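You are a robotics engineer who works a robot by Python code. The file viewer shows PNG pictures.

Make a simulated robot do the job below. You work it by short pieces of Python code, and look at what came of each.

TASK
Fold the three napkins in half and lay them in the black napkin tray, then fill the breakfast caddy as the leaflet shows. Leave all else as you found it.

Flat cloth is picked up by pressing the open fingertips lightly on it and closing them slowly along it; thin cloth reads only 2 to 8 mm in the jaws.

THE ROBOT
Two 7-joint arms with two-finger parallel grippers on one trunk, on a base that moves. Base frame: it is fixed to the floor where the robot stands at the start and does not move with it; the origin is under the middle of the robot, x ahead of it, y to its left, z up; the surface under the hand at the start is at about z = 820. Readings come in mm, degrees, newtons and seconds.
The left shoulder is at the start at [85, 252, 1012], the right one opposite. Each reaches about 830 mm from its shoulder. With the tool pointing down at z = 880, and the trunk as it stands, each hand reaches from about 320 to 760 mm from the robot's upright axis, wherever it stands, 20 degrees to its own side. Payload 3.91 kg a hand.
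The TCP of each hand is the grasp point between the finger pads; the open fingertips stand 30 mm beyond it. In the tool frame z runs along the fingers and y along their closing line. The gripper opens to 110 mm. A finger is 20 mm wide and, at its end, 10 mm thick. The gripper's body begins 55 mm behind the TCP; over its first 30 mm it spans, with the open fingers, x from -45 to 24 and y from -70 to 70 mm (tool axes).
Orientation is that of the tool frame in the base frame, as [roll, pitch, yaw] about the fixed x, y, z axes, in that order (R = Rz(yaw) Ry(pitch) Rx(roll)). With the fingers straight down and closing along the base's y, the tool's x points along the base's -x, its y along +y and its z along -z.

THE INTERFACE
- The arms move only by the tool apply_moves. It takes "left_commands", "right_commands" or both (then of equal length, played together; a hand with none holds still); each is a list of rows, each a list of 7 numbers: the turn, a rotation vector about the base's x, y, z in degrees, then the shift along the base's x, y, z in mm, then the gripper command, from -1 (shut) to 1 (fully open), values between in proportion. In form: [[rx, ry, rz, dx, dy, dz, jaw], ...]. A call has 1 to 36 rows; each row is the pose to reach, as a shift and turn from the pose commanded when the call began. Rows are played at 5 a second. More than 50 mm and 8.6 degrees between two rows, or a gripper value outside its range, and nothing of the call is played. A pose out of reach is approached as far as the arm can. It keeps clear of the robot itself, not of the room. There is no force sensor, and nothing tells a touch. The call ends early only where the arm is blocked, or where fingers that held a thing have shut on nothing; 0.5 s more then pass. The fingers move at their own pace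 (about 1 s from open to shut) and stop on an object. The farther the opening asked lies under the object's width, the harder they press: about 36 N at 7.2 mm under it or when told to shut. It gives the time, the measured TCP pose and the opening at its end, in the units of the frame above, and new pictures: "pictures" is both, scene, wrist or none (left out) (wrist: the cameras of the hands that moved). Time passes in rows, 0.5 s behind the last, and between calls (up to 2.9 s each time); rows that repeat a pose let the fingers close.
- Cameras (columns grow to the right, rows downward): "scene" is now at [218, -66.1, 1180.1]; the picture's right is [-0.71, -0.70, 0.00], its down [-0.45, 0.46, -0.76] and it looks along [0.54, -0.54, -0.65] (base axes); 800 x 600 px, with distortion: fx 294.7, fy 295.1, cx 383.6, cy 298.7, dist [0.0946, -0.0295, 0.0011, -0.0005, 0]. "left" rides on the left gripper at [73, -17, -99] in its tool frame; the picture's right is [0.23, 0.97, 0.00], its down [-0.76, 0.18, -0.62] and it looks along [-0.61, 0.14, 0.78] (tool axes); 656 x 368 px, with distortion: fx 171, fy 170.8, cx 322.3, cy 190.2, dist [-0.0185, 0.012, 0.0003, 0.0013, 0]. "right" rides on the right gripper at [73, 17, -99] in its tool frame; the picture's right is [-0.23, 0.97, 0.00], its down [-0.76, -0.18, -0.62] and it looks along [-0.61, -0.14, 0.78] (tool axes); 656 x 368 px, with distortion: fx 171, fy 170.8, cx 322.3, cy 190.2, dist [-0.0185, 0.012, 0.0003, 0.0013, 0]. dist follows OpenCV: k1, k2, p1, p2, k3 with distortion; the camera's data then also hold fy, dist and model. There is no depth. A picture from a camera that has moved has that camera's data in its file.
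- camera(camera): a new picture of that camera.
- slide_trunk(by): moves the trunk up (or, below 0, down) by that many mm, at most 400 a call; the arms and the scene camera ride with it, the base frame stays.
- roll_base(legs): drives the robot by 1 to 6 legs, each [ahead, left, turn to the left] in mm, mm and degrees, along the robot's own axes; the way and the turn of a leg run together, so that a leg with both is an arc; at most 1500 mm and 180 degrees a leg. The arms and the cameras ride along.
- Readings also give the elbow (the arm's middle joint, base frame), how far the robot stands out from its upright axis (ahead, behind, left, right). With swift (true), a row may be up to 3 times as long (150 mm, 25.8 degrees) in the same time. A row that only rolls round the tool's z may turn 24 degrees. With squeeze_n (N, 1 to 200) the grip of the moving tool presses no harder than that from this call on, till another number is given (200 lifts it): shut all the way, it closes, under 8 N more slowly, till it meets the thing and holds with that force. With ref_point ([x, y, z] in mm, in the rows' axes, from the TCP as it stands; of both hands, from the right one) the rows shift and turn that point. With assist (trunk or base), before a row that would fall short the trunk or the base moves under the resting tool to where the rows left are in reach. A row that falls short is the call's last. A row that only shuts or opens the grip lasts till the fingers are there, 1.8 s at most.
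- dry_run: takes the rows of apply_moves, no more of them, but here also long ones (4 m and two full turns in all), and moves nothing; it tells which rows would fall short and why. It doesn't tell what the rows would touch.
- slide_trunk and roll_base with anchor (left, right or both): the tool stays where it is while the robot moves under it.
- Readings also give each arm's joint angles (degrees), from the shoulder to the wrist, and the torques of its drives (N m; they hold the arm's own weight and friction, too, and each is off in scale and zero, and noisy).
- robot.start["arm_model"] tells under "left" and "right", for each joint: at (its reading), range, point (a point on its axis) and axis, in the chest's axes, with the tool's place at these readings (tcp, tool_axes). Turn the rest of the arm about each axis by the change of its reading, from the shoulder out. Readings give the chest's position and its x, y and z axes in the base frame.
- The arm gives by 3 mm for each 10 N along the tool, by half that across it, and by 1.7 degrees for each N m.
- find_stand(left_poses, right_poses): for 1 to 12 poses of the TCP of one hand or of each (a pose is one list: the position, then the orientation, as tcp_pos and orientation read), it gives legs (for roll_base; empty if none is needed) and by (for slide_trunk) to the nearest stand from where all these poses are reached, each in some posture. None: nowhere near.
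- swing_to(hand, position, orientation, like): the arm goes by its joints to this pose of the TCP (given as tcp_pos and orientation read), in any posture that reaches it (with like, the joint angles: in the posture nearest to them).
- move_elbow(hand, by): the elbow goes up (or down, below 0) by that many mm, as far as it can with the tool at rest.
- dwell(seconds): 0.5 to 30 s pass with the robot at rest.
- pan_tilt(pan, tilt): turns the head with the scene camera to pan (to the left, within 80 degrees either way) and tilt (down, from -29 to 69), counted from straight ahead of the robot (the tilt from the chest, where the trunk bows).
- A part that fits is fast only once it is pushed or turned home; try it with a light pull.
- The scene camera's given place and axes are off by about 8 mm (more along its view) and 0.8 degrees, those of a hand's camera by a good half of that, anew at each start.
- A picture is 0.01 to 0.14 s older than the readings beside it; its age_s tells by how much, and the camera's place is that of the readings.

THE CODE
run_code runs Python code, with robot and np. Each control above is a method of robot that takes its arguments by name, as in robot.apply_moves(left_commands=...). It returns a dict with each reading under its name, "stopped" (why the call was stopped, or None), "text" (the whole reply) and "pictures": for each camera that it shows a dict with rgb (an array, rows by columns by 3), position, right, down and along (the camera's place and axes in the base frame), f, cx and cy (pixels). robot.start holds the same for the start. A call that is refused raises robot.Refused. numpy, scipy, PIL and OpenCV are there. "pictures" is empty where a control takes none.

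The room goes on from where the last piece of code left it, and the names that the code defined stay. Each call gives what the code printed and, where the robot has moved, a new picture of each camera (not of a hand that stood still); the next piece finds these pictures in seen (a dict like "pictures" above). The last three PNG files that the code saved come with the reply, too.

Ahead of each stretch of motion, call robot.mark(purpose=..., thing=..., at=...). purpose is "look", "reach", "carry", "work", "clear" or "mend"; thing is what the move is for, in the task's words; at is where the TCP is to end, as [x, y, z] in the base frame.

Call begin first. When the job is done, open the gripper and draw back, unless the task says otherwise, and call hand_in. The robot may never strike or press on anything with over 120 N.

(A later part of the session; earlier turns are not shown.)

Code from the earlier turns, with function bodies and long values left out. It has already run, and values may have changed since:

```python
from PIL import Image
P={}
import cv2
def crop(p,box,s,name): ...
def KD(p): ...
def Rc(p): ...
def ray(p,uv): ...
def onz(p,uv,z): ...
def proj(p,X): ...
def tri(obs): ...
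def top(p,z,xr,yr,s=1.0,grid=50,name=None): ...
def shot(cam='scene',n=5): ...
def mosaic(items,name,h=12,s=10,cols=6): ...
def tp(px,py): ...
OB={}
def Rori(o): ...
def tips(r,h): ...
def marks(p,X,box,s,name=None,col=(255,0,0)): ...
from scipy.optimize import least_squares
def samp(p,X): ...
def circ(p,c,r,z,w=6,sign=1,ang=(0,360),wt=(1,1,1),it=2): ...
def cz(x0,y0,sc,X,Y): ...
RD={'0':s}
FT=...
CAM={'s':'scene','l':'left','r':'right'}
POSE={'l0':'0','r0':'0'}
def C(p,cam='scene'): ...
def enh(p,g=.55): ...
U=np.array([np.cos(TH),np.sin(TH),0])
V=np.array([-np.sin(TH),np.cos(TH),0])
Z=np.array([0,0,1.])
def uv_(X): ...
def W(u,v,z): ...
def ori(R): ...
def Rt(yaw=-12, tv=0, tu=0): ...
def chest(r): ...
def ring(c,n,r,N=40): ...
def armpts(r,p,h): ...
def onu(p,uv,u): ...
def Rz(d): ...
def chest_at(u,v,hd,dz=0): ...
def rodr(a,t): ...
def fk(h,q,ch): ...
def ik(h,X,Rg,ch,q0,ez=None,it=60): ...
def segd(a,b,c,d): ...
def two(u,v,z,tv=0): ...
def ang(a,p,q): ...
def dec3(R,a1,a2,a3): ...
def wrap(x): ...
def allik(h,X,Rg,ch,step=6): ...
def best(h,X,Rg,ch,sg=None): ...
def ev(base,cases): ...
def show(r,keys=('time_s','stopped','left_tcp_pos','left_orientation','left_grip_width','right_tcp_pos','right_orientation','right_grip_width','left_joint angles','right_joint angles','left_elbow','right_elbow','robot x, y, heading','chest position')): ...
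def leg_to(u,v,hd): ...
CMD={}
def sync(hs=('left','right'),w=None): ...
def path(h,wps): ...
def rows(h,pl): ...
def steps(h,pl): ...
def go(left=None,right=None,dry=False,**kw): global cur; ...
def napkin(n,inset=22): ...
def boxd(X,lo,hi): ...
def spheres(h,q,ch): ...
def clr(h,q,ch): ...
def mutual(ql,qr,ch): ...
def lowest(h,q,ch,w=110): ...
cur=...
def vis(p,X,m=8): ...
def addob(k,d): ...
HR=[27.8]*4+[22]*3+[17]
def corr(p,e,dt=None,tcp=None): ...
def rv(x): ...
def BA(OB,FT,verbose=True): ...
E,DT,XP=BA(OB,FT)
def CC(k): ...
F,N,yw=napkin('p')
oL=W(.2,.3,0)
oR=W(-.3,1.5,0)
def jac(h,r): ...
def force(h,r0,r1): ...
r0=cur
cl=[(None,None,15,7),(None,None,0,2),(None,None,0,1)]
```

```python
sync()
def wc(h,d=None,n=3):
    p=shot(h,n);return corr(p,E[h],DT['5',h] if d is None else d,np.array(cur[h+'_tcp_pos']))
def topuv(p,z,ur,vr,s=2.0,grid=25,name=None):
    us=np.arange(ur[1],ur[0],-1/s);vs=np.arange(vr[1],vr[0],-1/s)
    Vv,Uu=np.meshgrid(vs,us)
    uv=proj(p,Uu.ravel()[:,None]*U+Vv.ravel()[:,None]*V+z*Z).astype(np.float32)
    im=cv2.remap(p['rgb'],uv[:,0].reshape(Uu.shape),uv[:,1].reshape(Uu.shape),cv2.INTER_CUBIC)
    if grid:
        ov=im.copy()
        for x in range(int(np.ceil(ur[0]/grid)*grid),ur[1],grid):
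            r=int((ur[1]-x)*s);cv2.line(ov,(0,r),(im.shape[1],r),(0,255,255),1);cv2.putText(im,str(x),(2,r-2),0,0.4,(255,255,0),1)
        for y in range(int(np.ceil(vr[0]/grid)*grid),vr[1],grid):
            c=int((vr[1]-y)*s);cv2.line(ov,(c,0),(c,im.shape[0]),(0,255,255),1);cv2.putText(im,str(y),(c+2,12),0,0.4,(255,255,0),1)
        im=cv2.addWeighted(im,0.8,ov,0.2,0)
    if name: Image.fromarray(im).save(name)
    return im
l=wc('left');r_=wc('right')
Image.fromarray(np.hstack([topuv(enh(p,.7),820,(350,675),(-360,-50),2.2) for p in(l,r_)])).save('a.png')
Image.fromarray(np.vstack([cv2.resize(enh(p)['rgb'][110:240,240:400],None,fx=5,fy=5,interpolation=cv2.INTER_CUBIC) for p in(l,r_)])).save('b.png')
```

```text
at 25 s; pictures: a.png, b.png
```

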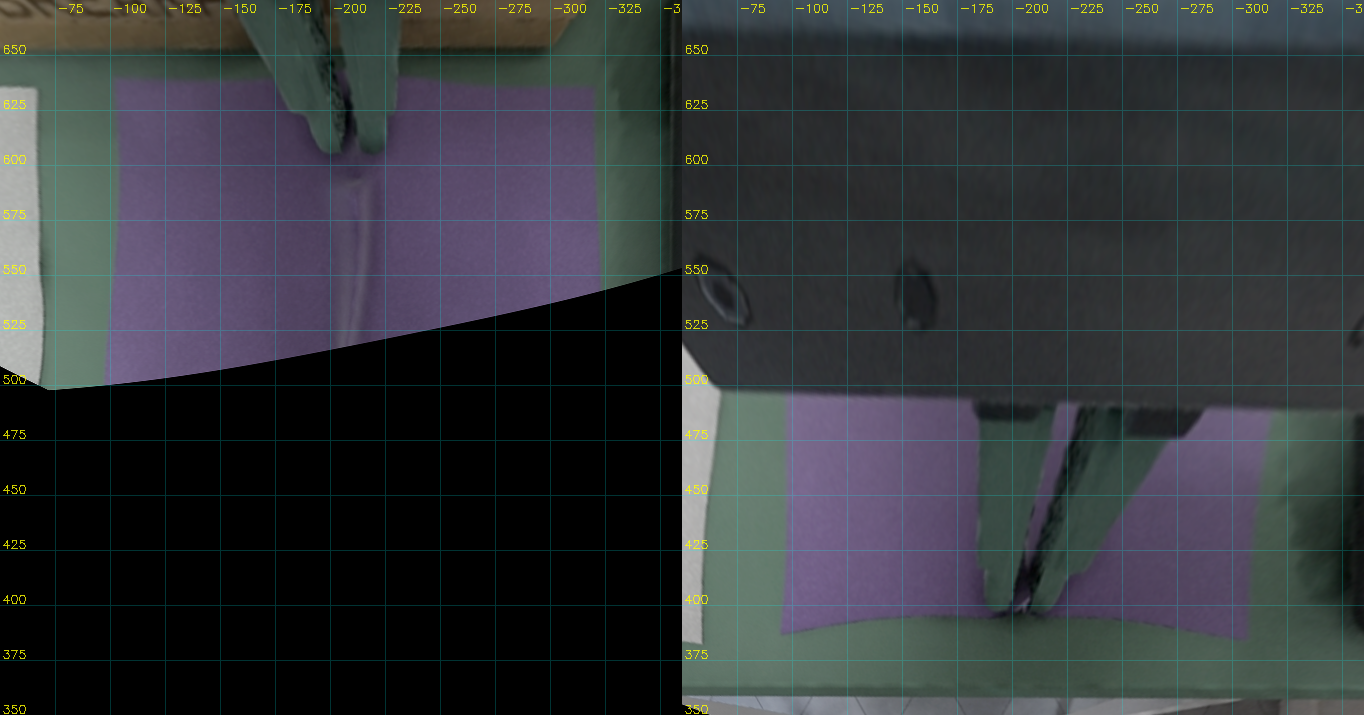

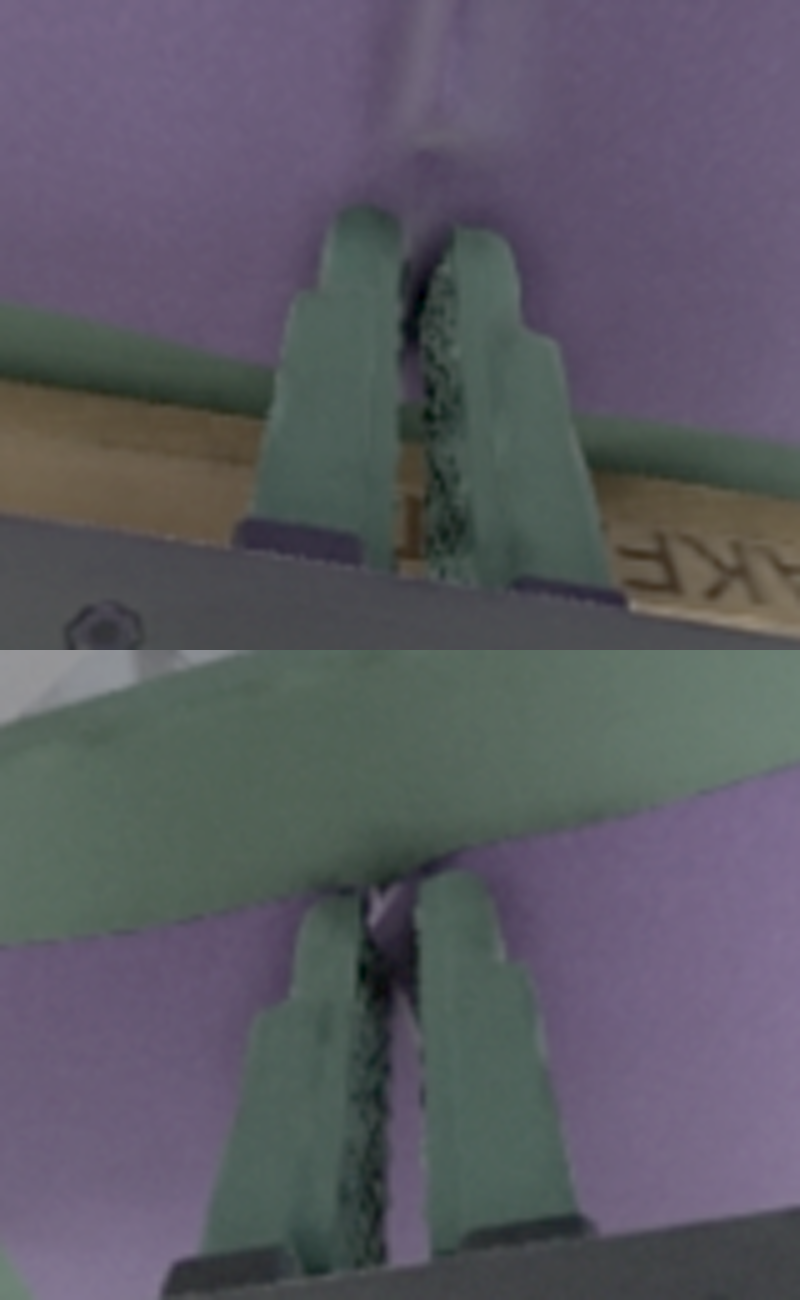

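```python
def both(wps,**kw):
    """wps: (shift uvz from the present command, rotation about u in deg (absolute lean), width, n)"""
    o={}
    for h in('left','right'):
        p0=CMD[h][0];o[h]=[(p0+W(*d),R,w,n) for d,R,w,n in wps]
    return go(o['left'],o['right'],**kw)
CMD['left'][2]=CMD['right'][2]=0
wp=[((0,0,-1),None,0,1),((0,0,-1),None,0,2),((0,0,20),None,0,2),((-5,0,90),None,0,4),((-22,0,146),None,0,4)]
both(wp,dry=True)
robot.mark(purpose='work',thing='purple napkin',at=(CMD['left'][0]+W(-22,0,146)).round().tolist())
both(wp);ch=chest(cur);print(clr('left',cur['left_joint angles'],ch))
```

```text
{'left': (13, (np.float64(19.2), np.float64(0.0))), 'right': (13, (np.float64(19.2), np.float64(0.0)))}
every row is in reach
left uvz [ 591.9 -210.5 1000. ] err [-0.7  0.6 -0.4] rot err [ 0.1 -0.1 -0. ] w 2.0 q [133.7, 43.8, -105.3, 108.8, -78.5, 83.5, -92.0] elb [ 561.   95. 1219.] tq [14.15, -2.18, 8.51, -1.27, 0.07, -0.01, 0.08]
right uvz [ 383.9 -203.5 1000.1] err [-0.5  0.4 -0. ] rot err [-0.1  0.   0.1] w 2.2 q [127.4, -7.6, -90.5, 106.0, 100.1, -85.0, 88.0] elb [ 332. -507. 1212.] tq [12.4, 3.38, 6.88, -1.88, 0.24, 0.0, -0.2]
{'shelf': 13, 'brL': 158, 'brR': 183, 'wall': 211}
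at 28 s; pictures: scene, right, left
```

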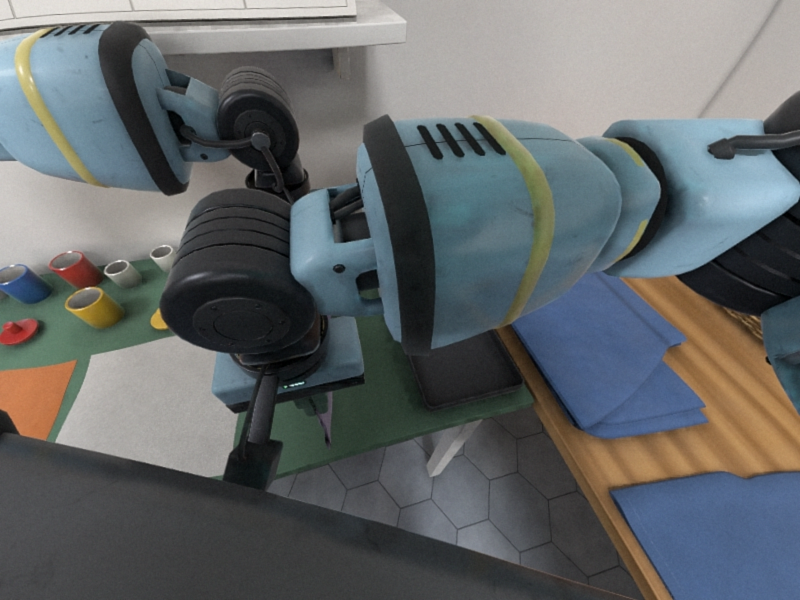

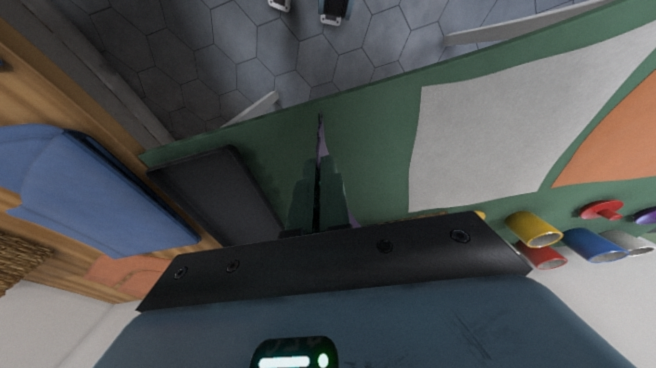

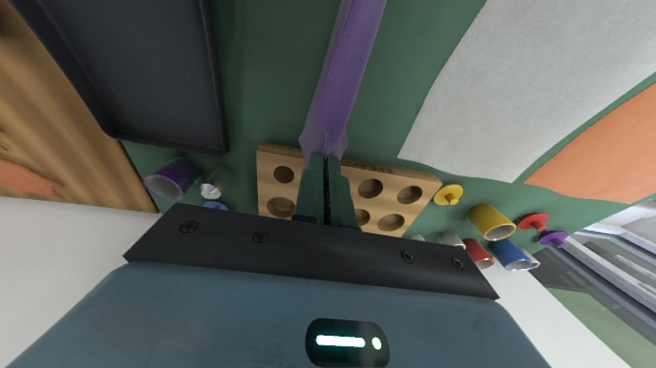

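```python
l=wc('left');r_=wc('right');sc=C(shot())
P['l6']=shot('left');P['r6']=shot('right');RD['6']=cur;POSE['l6']='6';POSE['r6']='6'
a=cv2.resize(enh(l)['rgb'][0:200,260:420],None,fx=4,fy=4,interpolation=cv2.INTER_CUBIC)
b=cv2.resize(enh(r_)['rgb'][90:190,280:360],None,fx=8,fy=8,interpolation=cv2.INTER_CUBIC)
c=cv2.resize(enh(sc)['rgb'][370:470,290:350],None,fx=8,fy=8,interpolation=cv2.INTER_CUBIC)
Image.fromarray(np.hstack([a,b,c])).save('a.png')
X,e=tri([(r_,(320,114)),(sc,(328,446))]);print(uv_(X).round(),e)
Image.fromarray(np.hstack([topuv(enh(p,.5),840,(350,720),(-560,-310),2.2) for p in(l,r_,C(P['s6']))])).save('b.png')
```

```text
[ 367. -199.  869.] [array([-0.2, -1. ]), array([-0.1, -1. ])]
at 29 s; pictures: a.png, b.png
```

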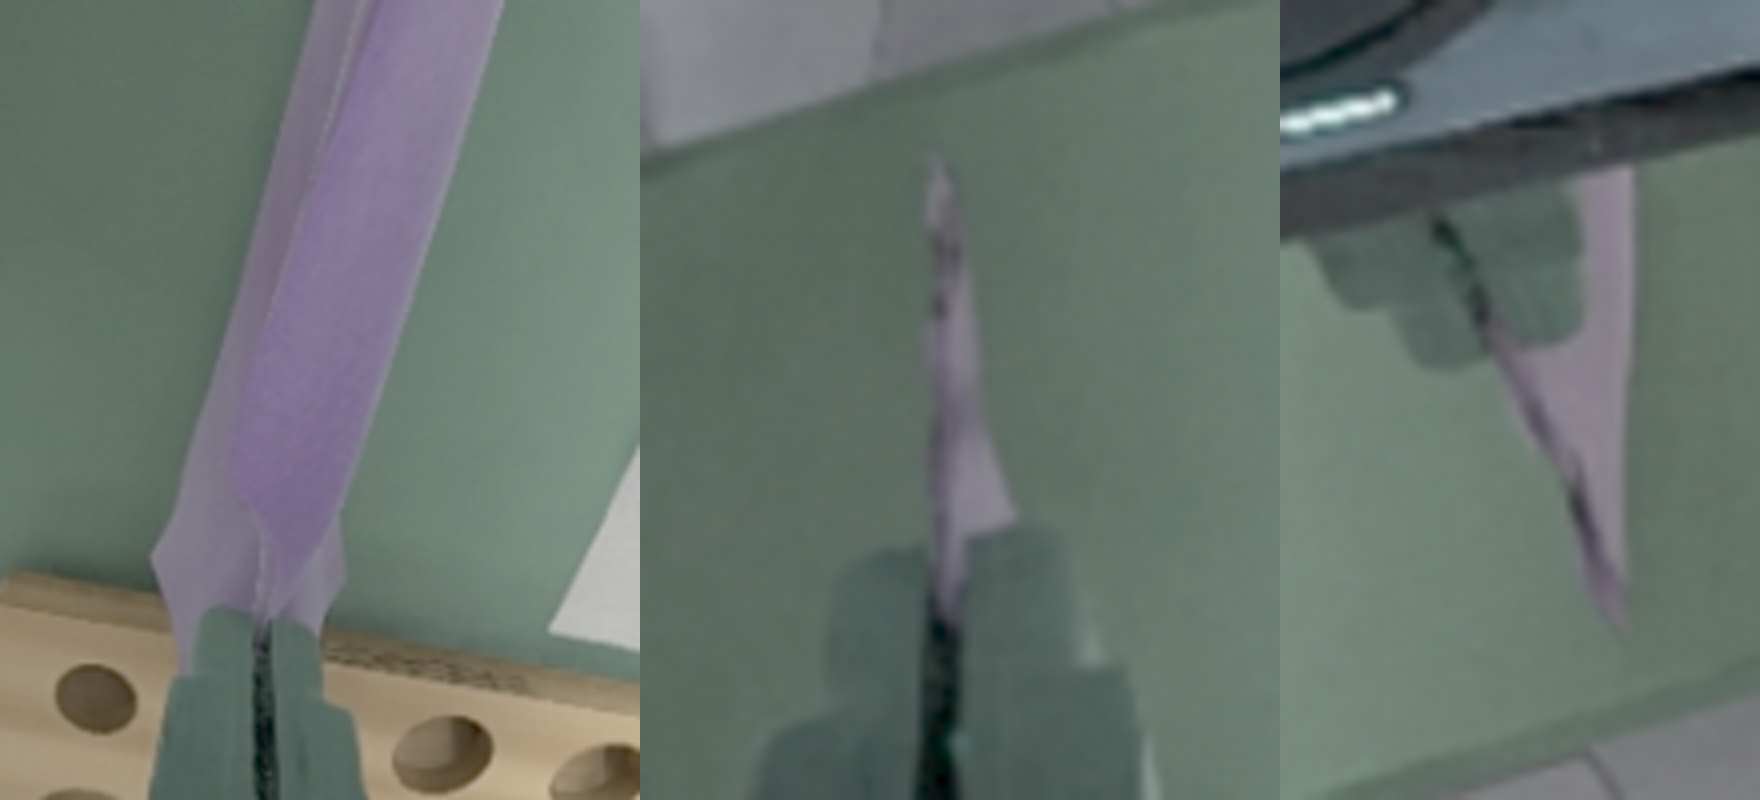

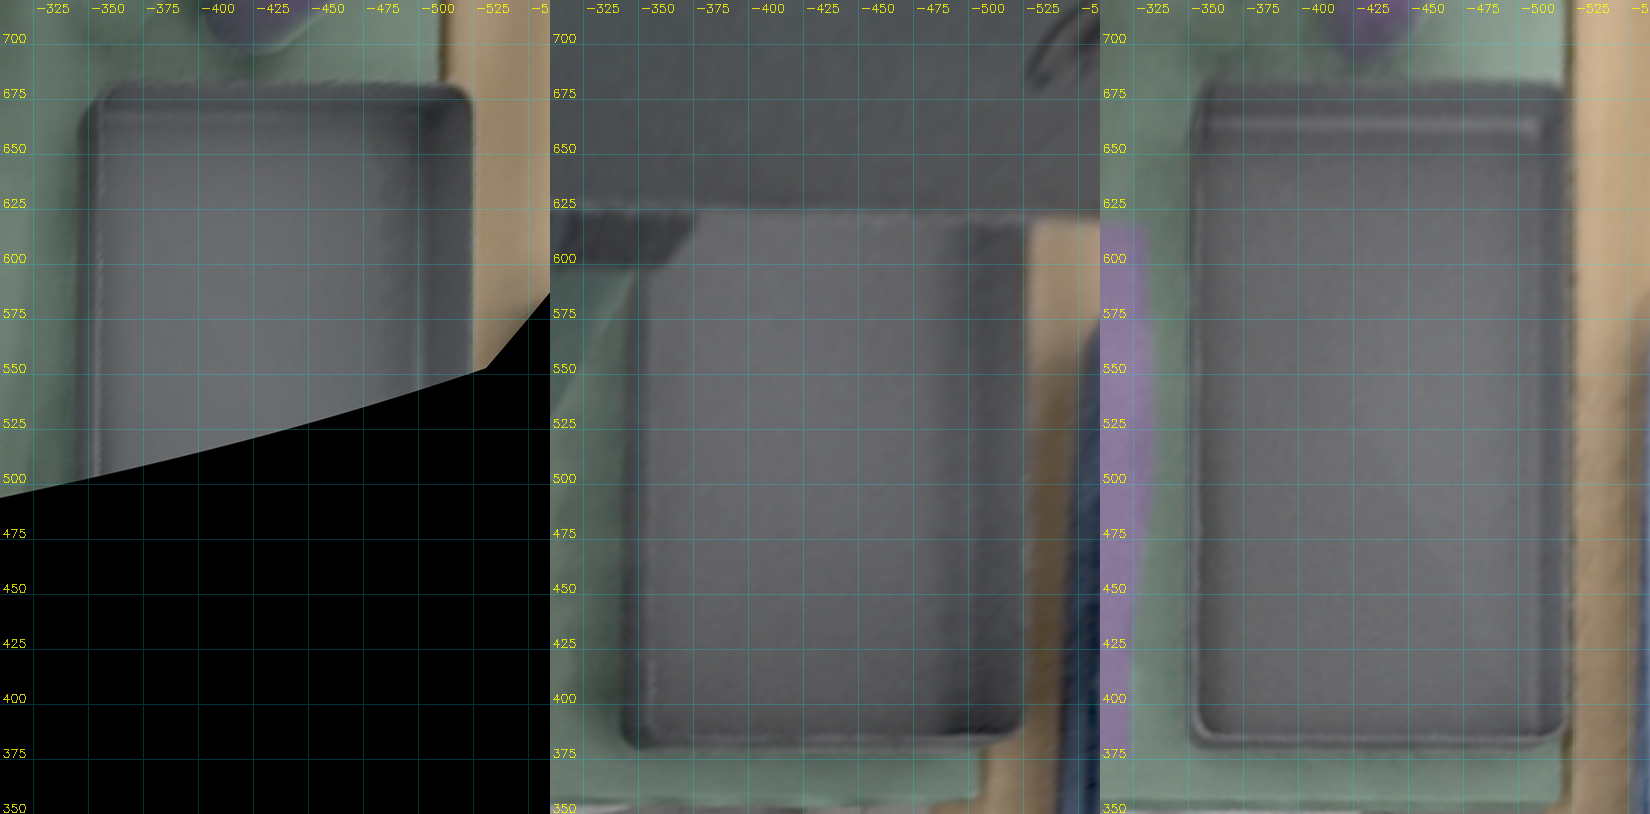

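```python
UN,UF=422,630
def tipposes(v,h,tv,un=None,floor=824):
    """told TCP places for true fingertips at v, h above the floor, lean tv"""
    un=UN if un is None else un;t=np.radians(tv);o=[]
    for u,off in((un+SP,oL),(un,oR)): o.append(W(u,v+30.6*np.sin(t),floor+h+30.6*np.cos(t)+2.3)-off)
    return o
def pair(wps,floor=824,**kw):
    Lw=[];Rw=[]
    for v,h,tv,un,w,n in wps:
        a,b=tipposes(v,h,tv,un,floor);Lw.append((a,Rt(-12,tv),w,n));Rw.append((b,Rt(-12,tv),w,n))
    return go(Lw,Rw,**kw)
def predict(pls,dz=0):
    ch=chest(cur);q={h:np.array(cur[h+'_joint angles']) for h in pls};n=len(next(iter(pls.values())));out=[]
    for i in range(n):
        for h in pls:
            S=allik(h,pls[h][i][0],pls[h][i][1],ch,step=3)
            if S: q[h]=min(S,key=lambda x:np.sum((x[0]-q[h])**2))[0]
        out.append((min(min(clr(h,q[h],ch).values()) for h in pls),mutual(q['left'],q['right'],ch) if len(pls)==2 else None))
    print(out)
SP=np.linalg.norm((CMD['left'][0]+oL-CMD['right'][0]-oR)[:2]);print(SP)
wp=[(-300,136,14,380,0,4),(-440,132,30,392,0,5),(-496,120,32,UN,0,4),(-494,104,32,UN,0,2)]
pls=pair(wp,dry=True);predict(pls)
```

```text
208.9067878168563
{'left': (15, (np.float64(29.4), np.float64(3.5))), 'right': (15, (np.float64(29.1), np.float64(3.5)))}
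every row is in reach
[(13, 61), (13, 61), (14, 61), (14, 61), (14, 61), (13, 61), (14, 61), (15, 61), (17, 61), (18, 61), (18, 61), (18, 61), (21, 61), (25, 61), (31, 61)]
at 29 s; pictures: scene
```

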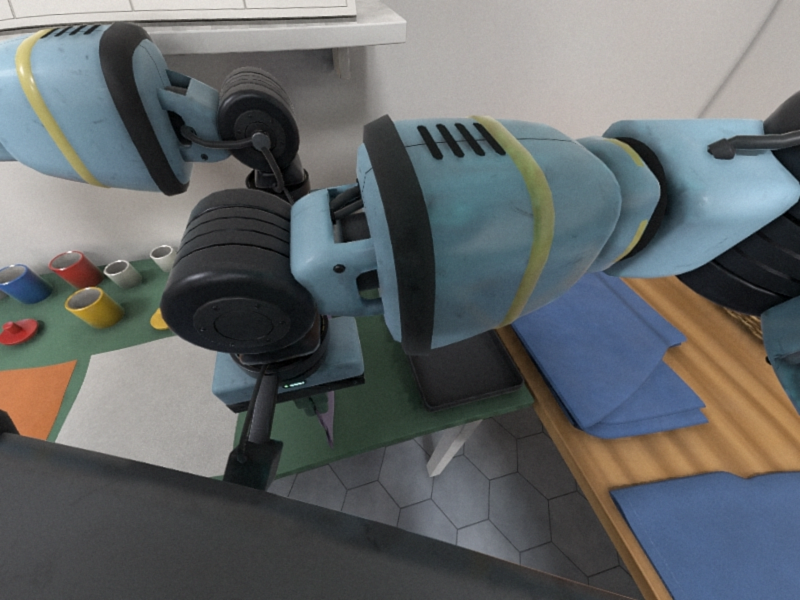

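```python
wp=[(-290,136,14,362,0,4),(-435,130,30,382,0,5),(-489,119,32,UN-4,0,4),(-488,104,32,UN,0,2)]
robot.mark(purpose='carry',thing='purple napkin',at=tipposes(-400,14,32)[0].round().tolist())
pair(wp);print(clr('left',cur['left_joint angles'],chest(cur)))
```

```text
left uvz [ 630.  -471.7  955.5] err [-0.7  0.4 -0.8] rot err [-0.2 -0.3 -0. ] w 2.0 q [116.3, 16.3, -95.8, 72.9, -84.1, 52.7, -98.0] elb [ 566.  -70. 1144.] tq [18.77, 0.18, 8.62, 0.12, 0.09, -0.59, 0.17]
right uvz [ 422.  -473.4  956.1] err [-0.3 -0.1 -0.2] rot err [-0.  -0.2 -0.2] w 2.2 q [132.5, 13.9, -112.1, 111.1, 86.3, -97.2, 67.0] elb [ 274. -620. 1229.] tq [14.14, 2.33, 5.84, -2.42, -0.18, -0.38, -0.18]
{'shelf': 38, 'brL': 196, 'brR': 130, 'wall': 188}
at 32 s; pictures: scene, right, left
```

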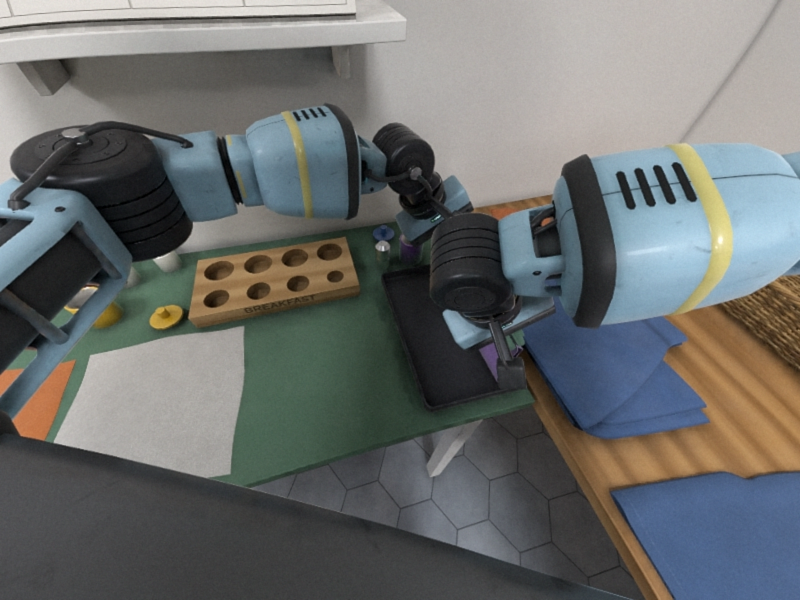

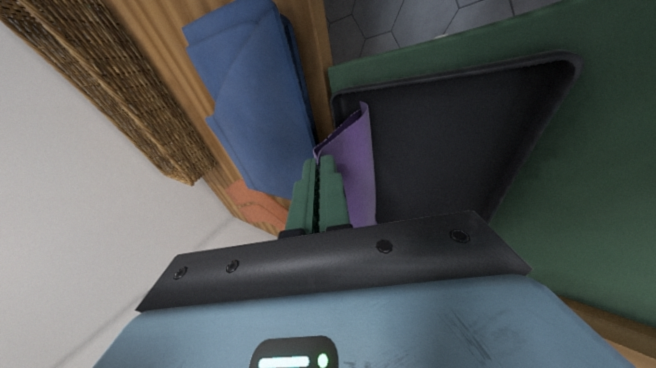

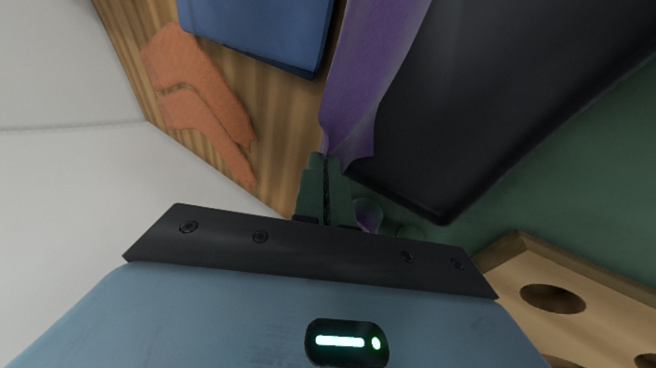

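```python
def look_tray(z=825,name='a.png'):
    global l,r_,sc
    l=wc('left');r_=wc('right');sc=C(shot())
    Image.fromarray(np.hstack([topuv(enh(p,.6),z,(350,720),(-560,-320),2.2) for p in(l,r_,sc)])).save(name)
look_tray()
a=cv2.resize(enh(l)['rgb'][40:200,290:410],None,fx=5,fy=5,interpolation=cv2.INTER_CUBIC)
b=cv2.resize(enh(r_)['rgb'][80:180,295:395],None,fx=8,fy=8,interpolation=cv2.INTER_CUBIC)
Image.fromarray(np.hstack([a,b])).save('b.png')
```

```text
at 32 s; pictures: a.png, b.png
```

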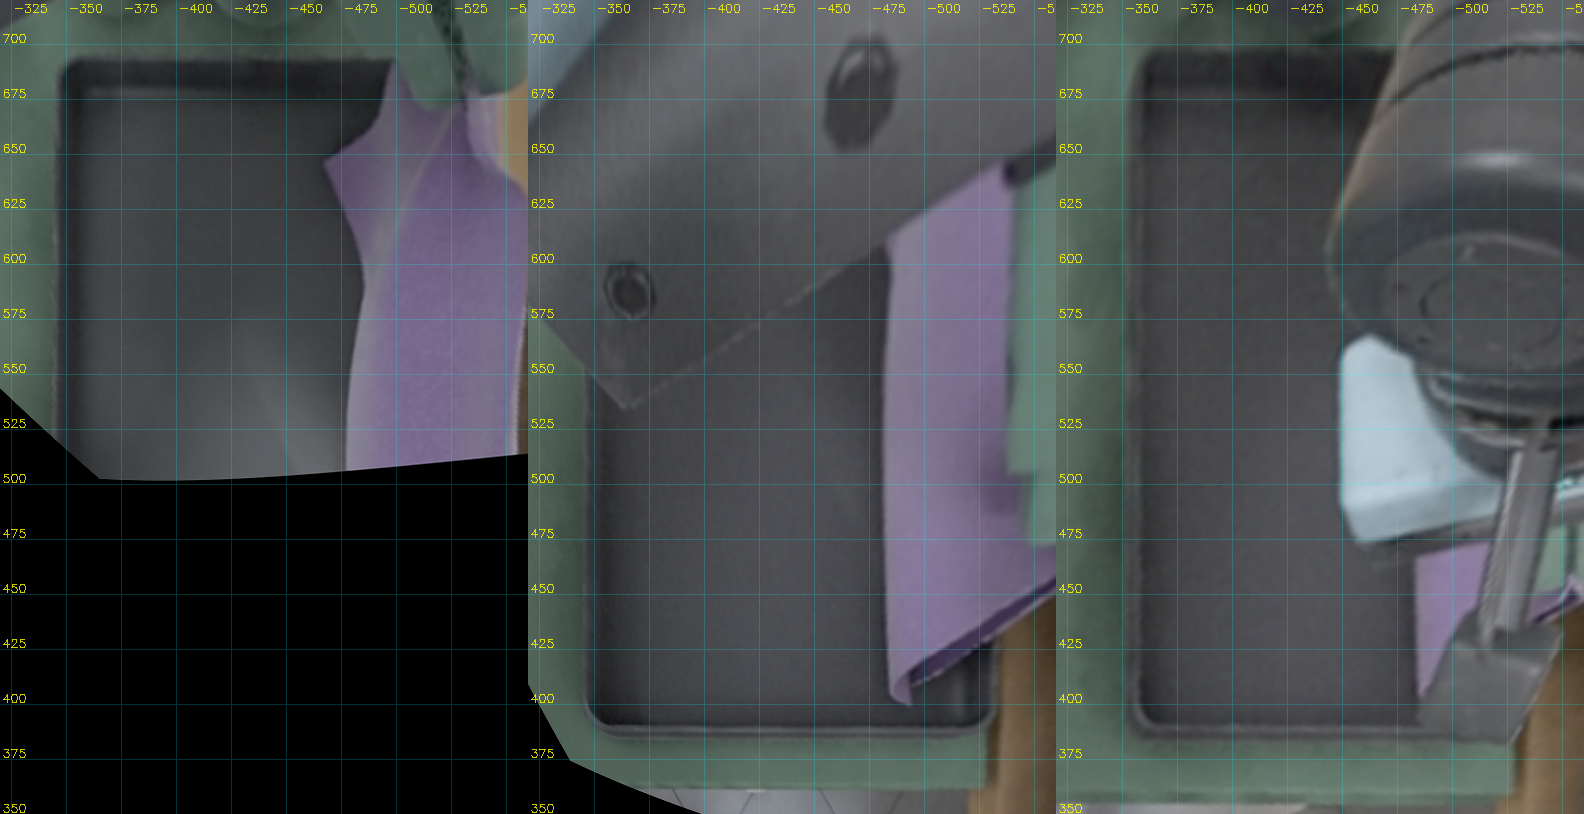

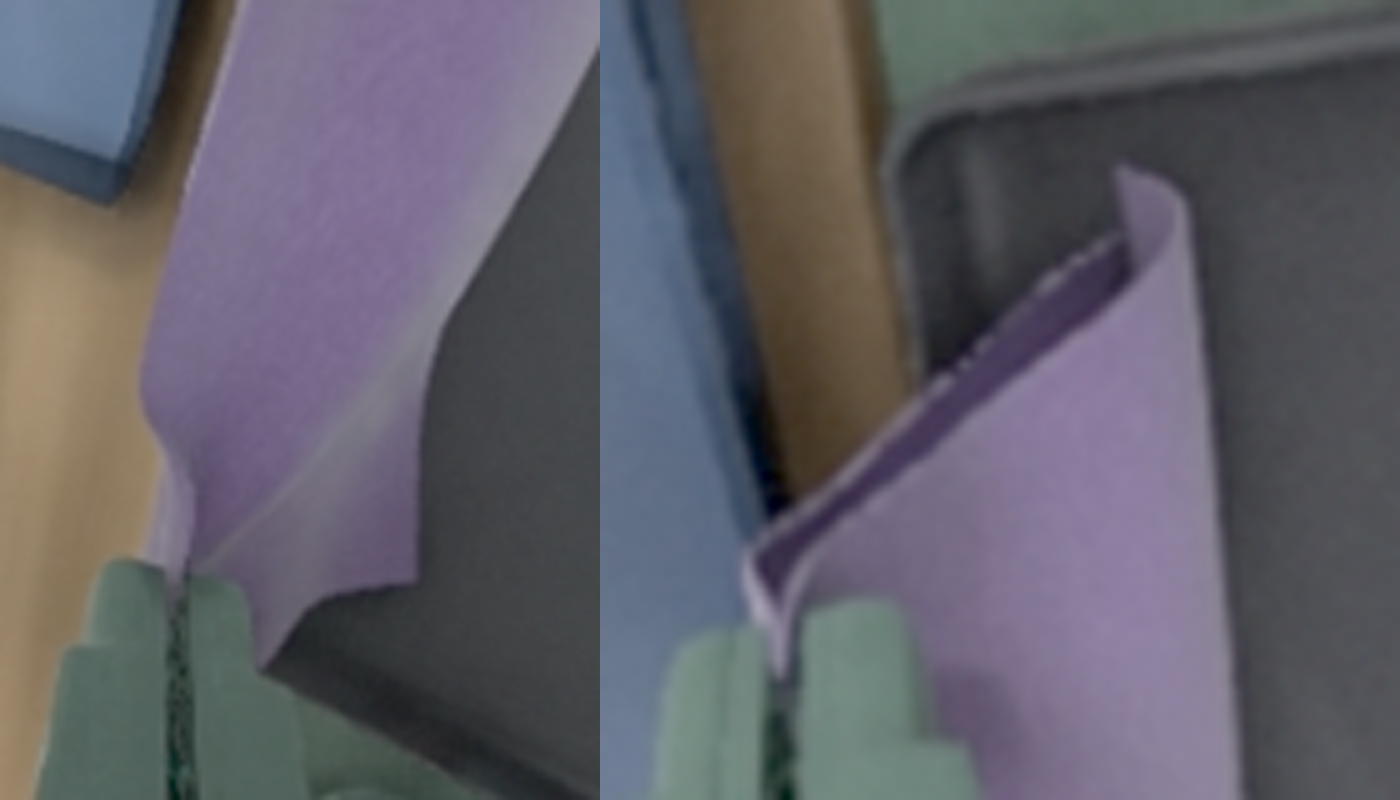

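```python
pair([(-462,101,32,UN,0,3),(-450,91,32,UN,0,2)])
look_tray()
a=cv2.resize(enh(l)['rgb'][40:200,290:410],None,fx=5,fy=5,interpolation=cv2.INTER_CUBIC)
b=cv2.resize(enh(r_)['rgb'][80:180,295:395],None,fx=8,fy=8,interpolation=cv2.INTER_CUBIC)
Image.fromarray(np.hstack([a,b])).save('b.png')
```

```text
left uvz [ 630.4 -434.   943.1] err [-0.3  0.1 -0.2] rot err [-0.3 -0.3 -0. ] w 2.0 q [116.4, 22.9, -98.0, 81.1, -85.4, 50.3, -96.1] elb [ 574.  -32. 1144.] tq [17.47, -0.75, 8.32, -0.04, 0.09, -0.58, 0.12]
right uvz [ 422.6 -434.3  943.1] err [ 0.3  1.  -0.2] rot err [-0.1 -0.1 -0.2] w 2.2 q [131.0, 7.6, -112.0, 109.1, 87.8, -97.0, 71.5] elb [ 296. -589. 1222.] tq [13.62, 2.51, 5.58, -1.64, -0.11, -0.35, -0.15]
at 34 s; pictures: scene, right, left, a.png, b.png
```

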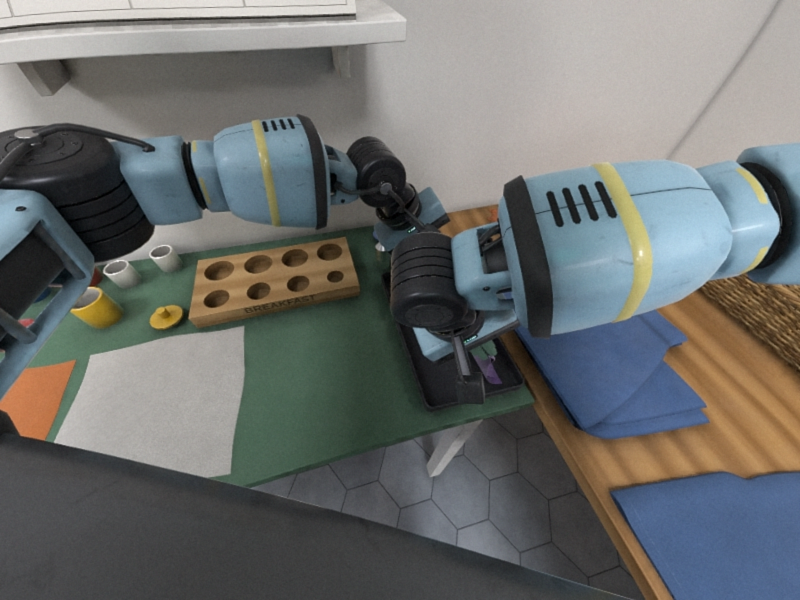

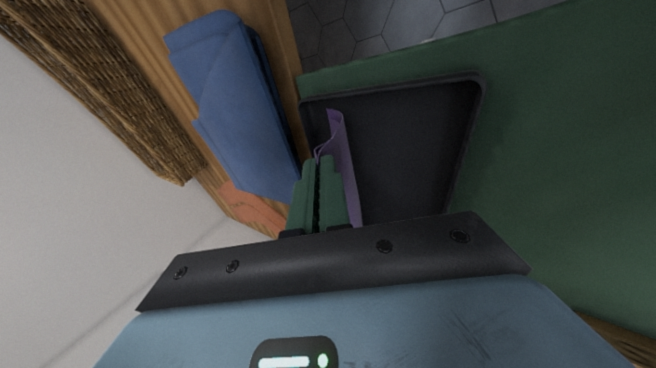

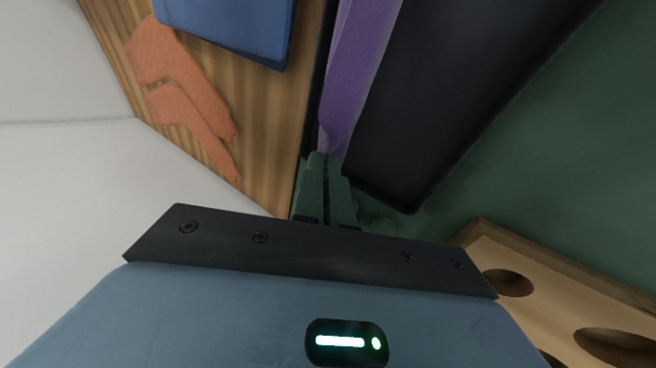

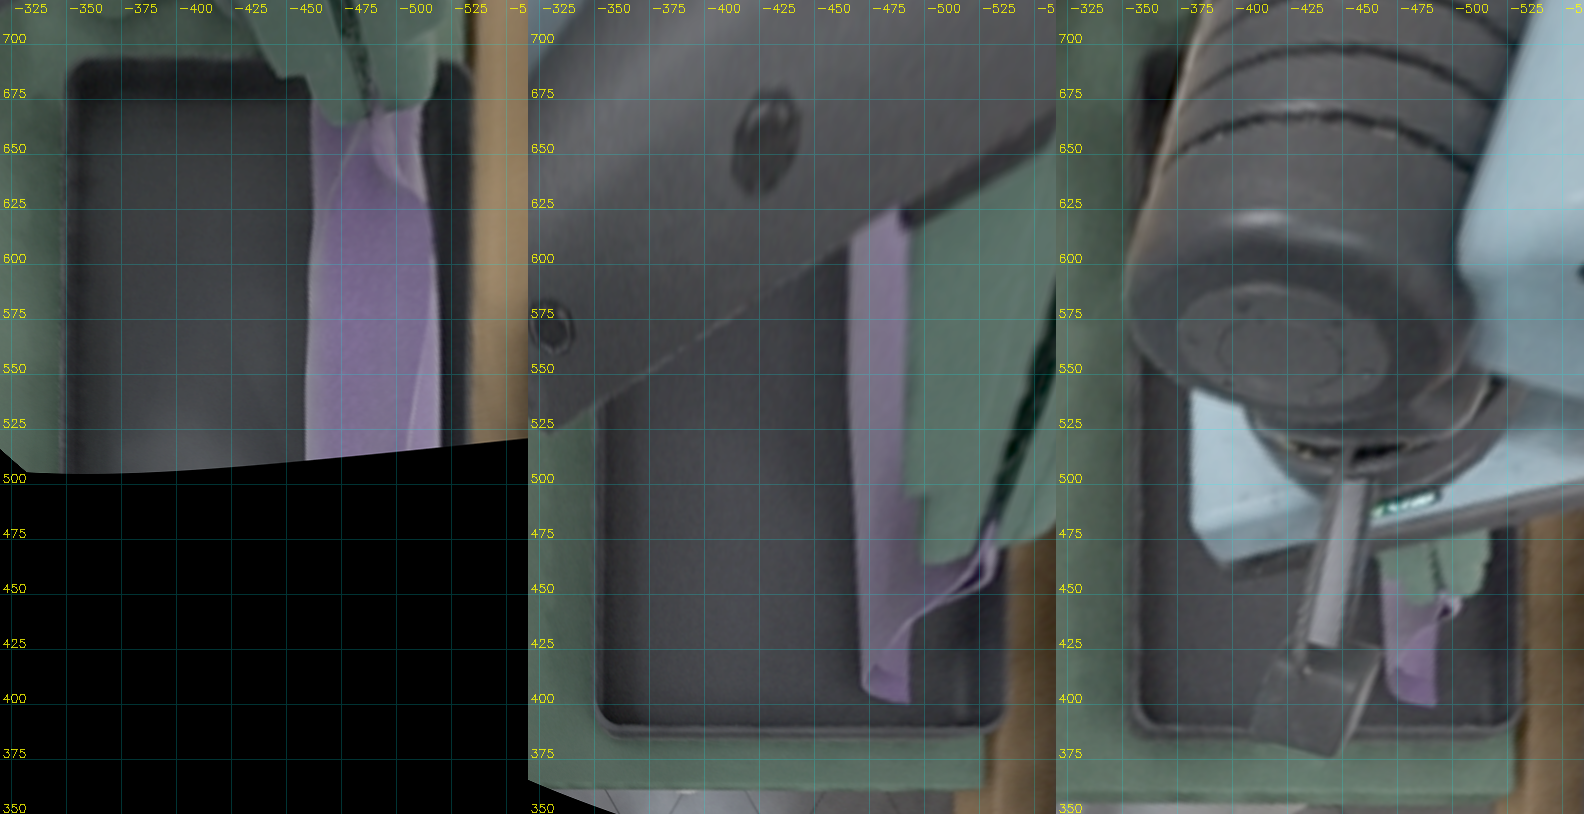

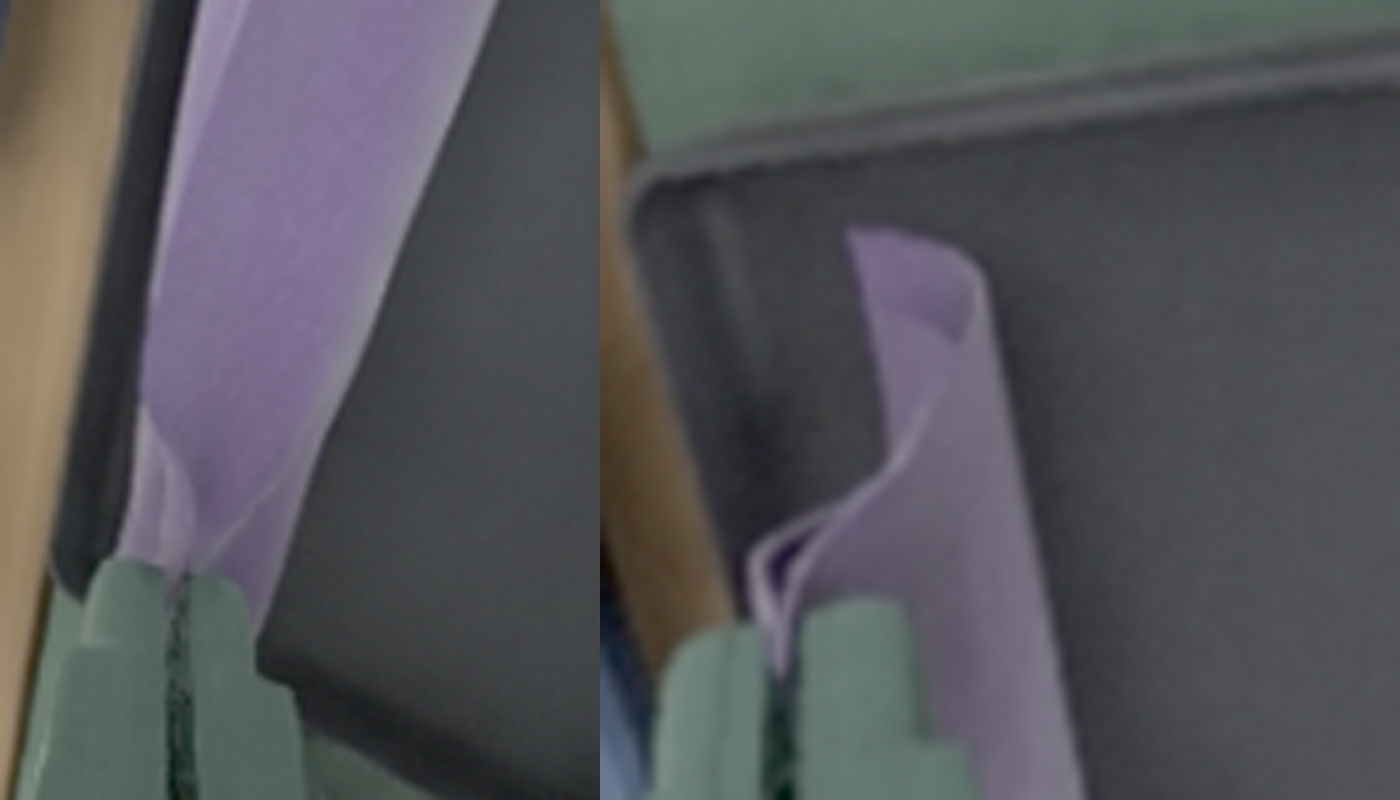

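```python
pair([(-422,56,32,UN,0,3),(-394,13,32,UN,0,4)])
look_tray()
a=cv2.resize(enh(l)['rgb'][40:200,220:400],None,fx=5,fy=5,interpolation=cv2.INTER_CUBIC)
b=cv2.resize(enh(r_)['rgb'][90:250,220:400],None,fx=5,fy=5,interpolation=cv2.INTER_CUBIC)
Image.fromarray(np.hstack([a,b])).save('b.png')
```

```text
left uvz [ 630.3 -377.1  866.2] err [-0.4  1.   0.9] rot err [-0.4 -0.2  0.1] w 2.0 q [109.6, 31.2, -101.2, 88.2, -91.9, 43.2, -96.4] elb [ 576.   17. 1107.] tq [15.24, -0.3, 7.49, 0.58, 0.17, -0.19, 0.04]
right uvz [ 422.2 -377.7  865.4] err [-0.1  1.6  0.1] rot err [-0.  -0.2 -0.2] w 2.2 q [121.1, -2.9, -115.5, 101.8, 82.7, -95.0, 78.1] elb [ 329. -538. 1162.] tq [13.16, 2.38, 5.32, -0.94, 0.08, -0.37, -0.2]
at 36 s; pictures: scene, right, left, a.png, b.png
```

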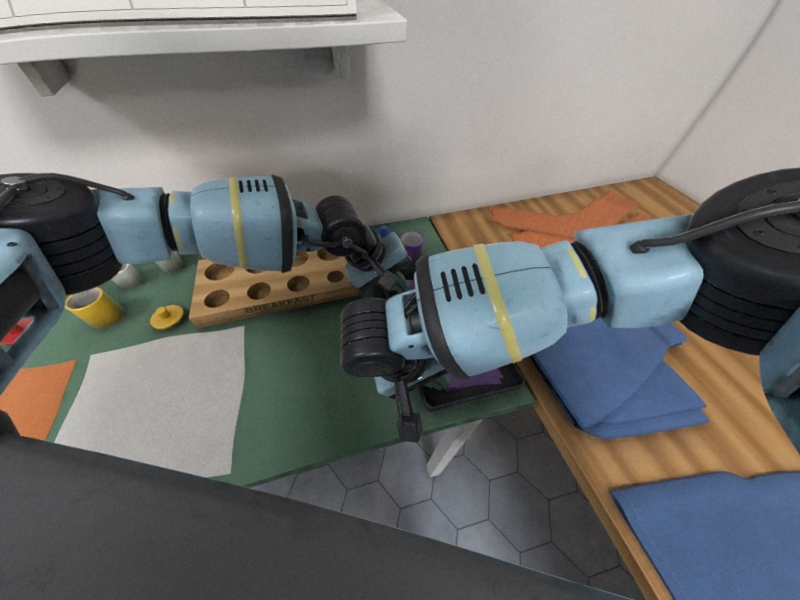

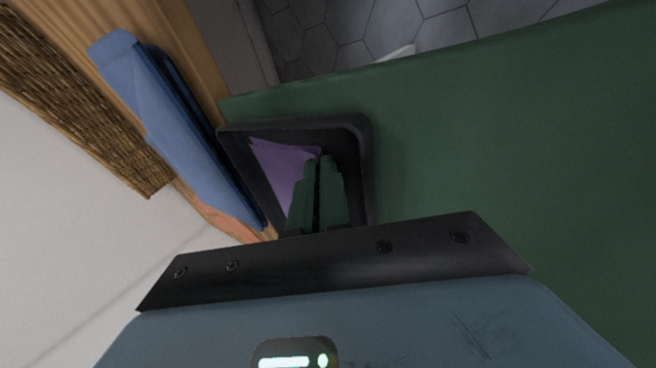

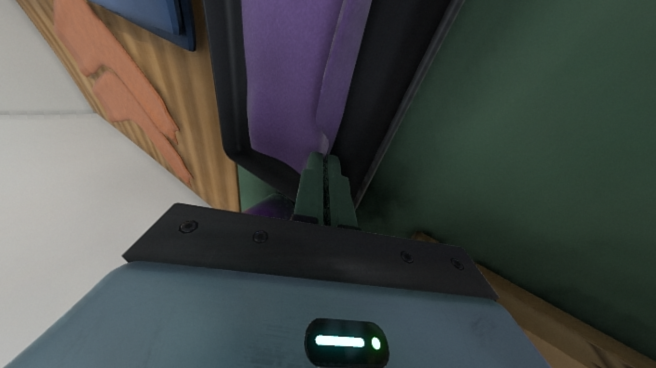

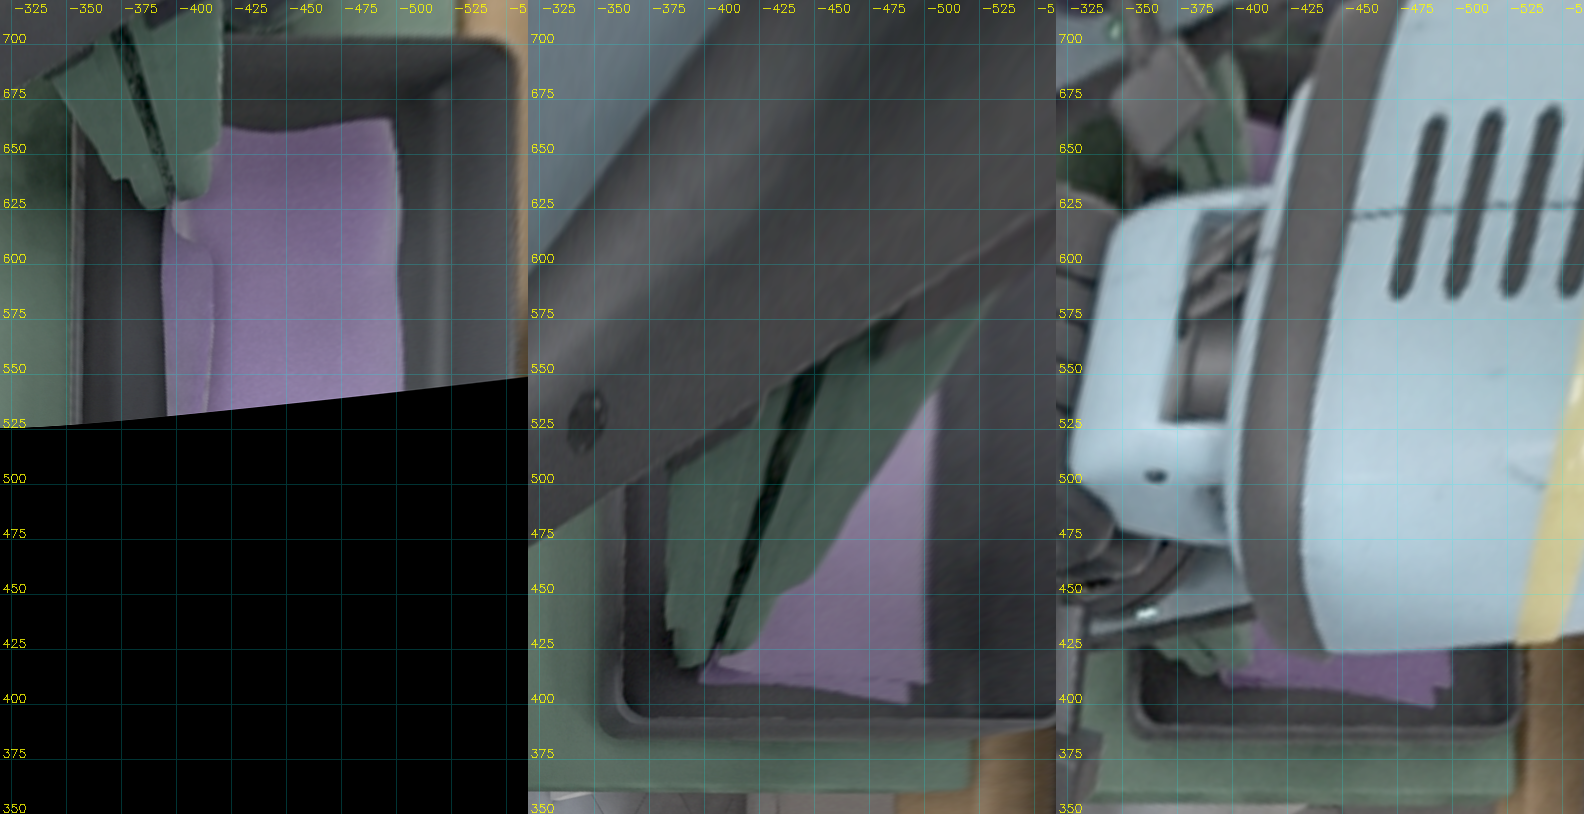

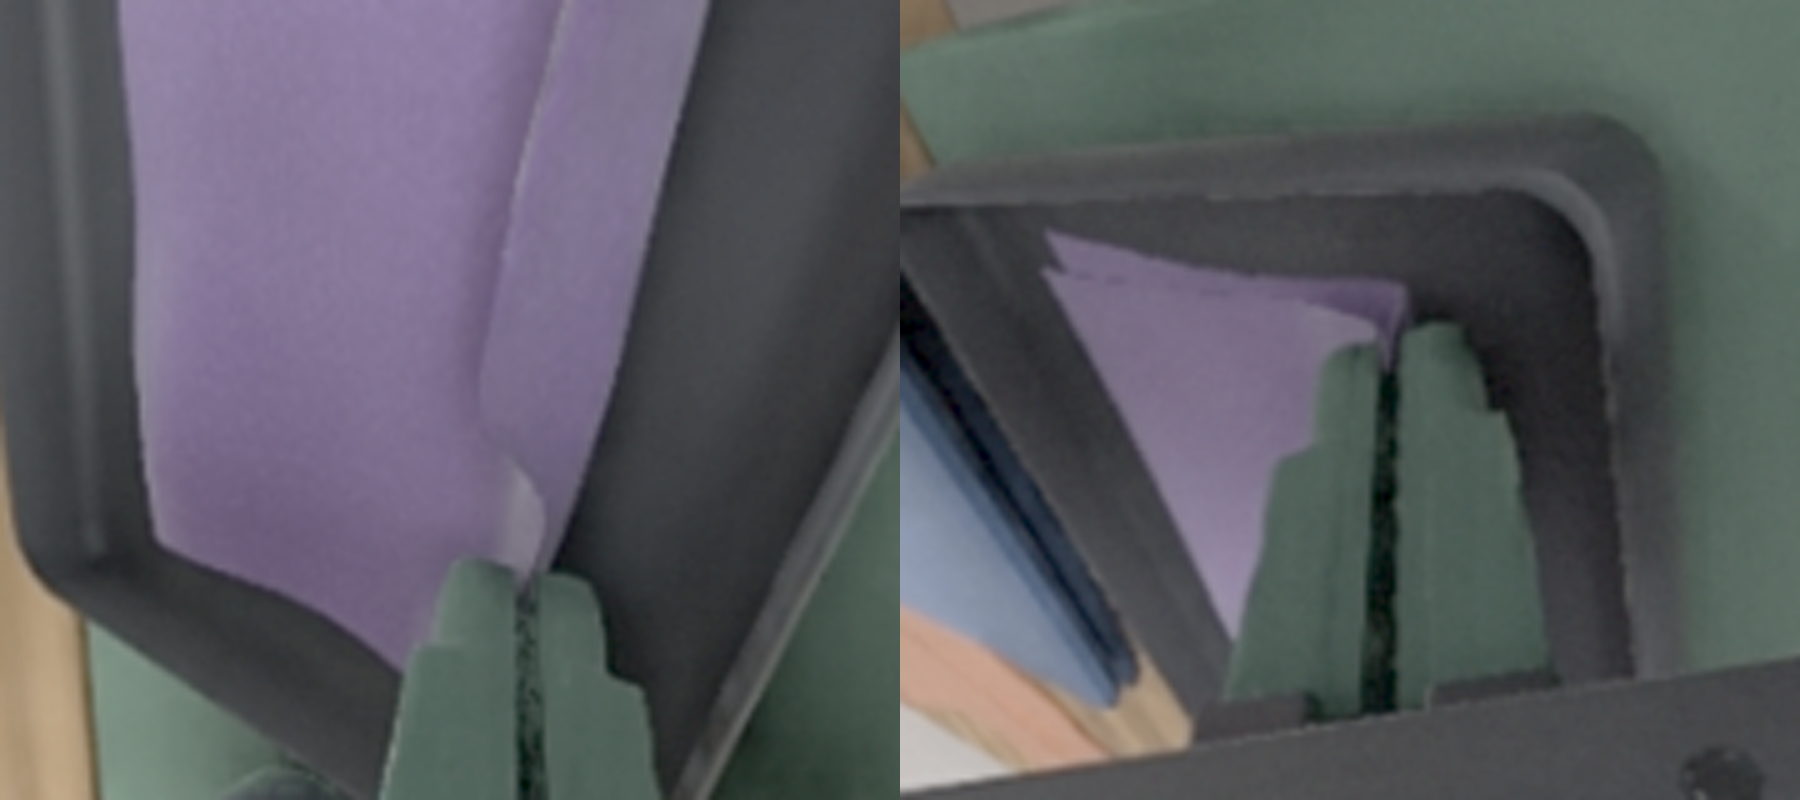

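```python
robot.mark(purpose='clear',thing='purple napkin',at=W(614,-210,905).round().tolist())
pair([(-390,13,32,UN,12,2),(-374,21,34,UN,16,3),(-345,60,28,UN-2,26,3),(-290,80,14,UN-8,40,3)])
look_tray()
```

```text
left uvz [ 622.8 -281.6  935.5] err [ 0.1  1.3 -0.5] rot err [-0.3 -0.  -0.1] w 40.3 q [123.2, 39.6, -103.9, 100.0, -85.2, 65.6, -93.8] elb [ 575.   66. 1172.] tq [15.83, -1.61, 8.67, -0.35, 0.27, -0.3, 0.03]
right uvz [ 414.1 -283.1  936. ] err [-0.2  1.   0. ] rot err [ 0.1 -0.  -0.1] w 39.8 q [123.5, -4.2, -100.1, 103.7, 92.4, -91.6, 79.9] elb [ 331. -528. 1182.] tq [13.37, 1.83, 6.26, -1.29, 0.08, -0.05, -0.16]
at 39 s; pictures: scene, right, left, a.png
```

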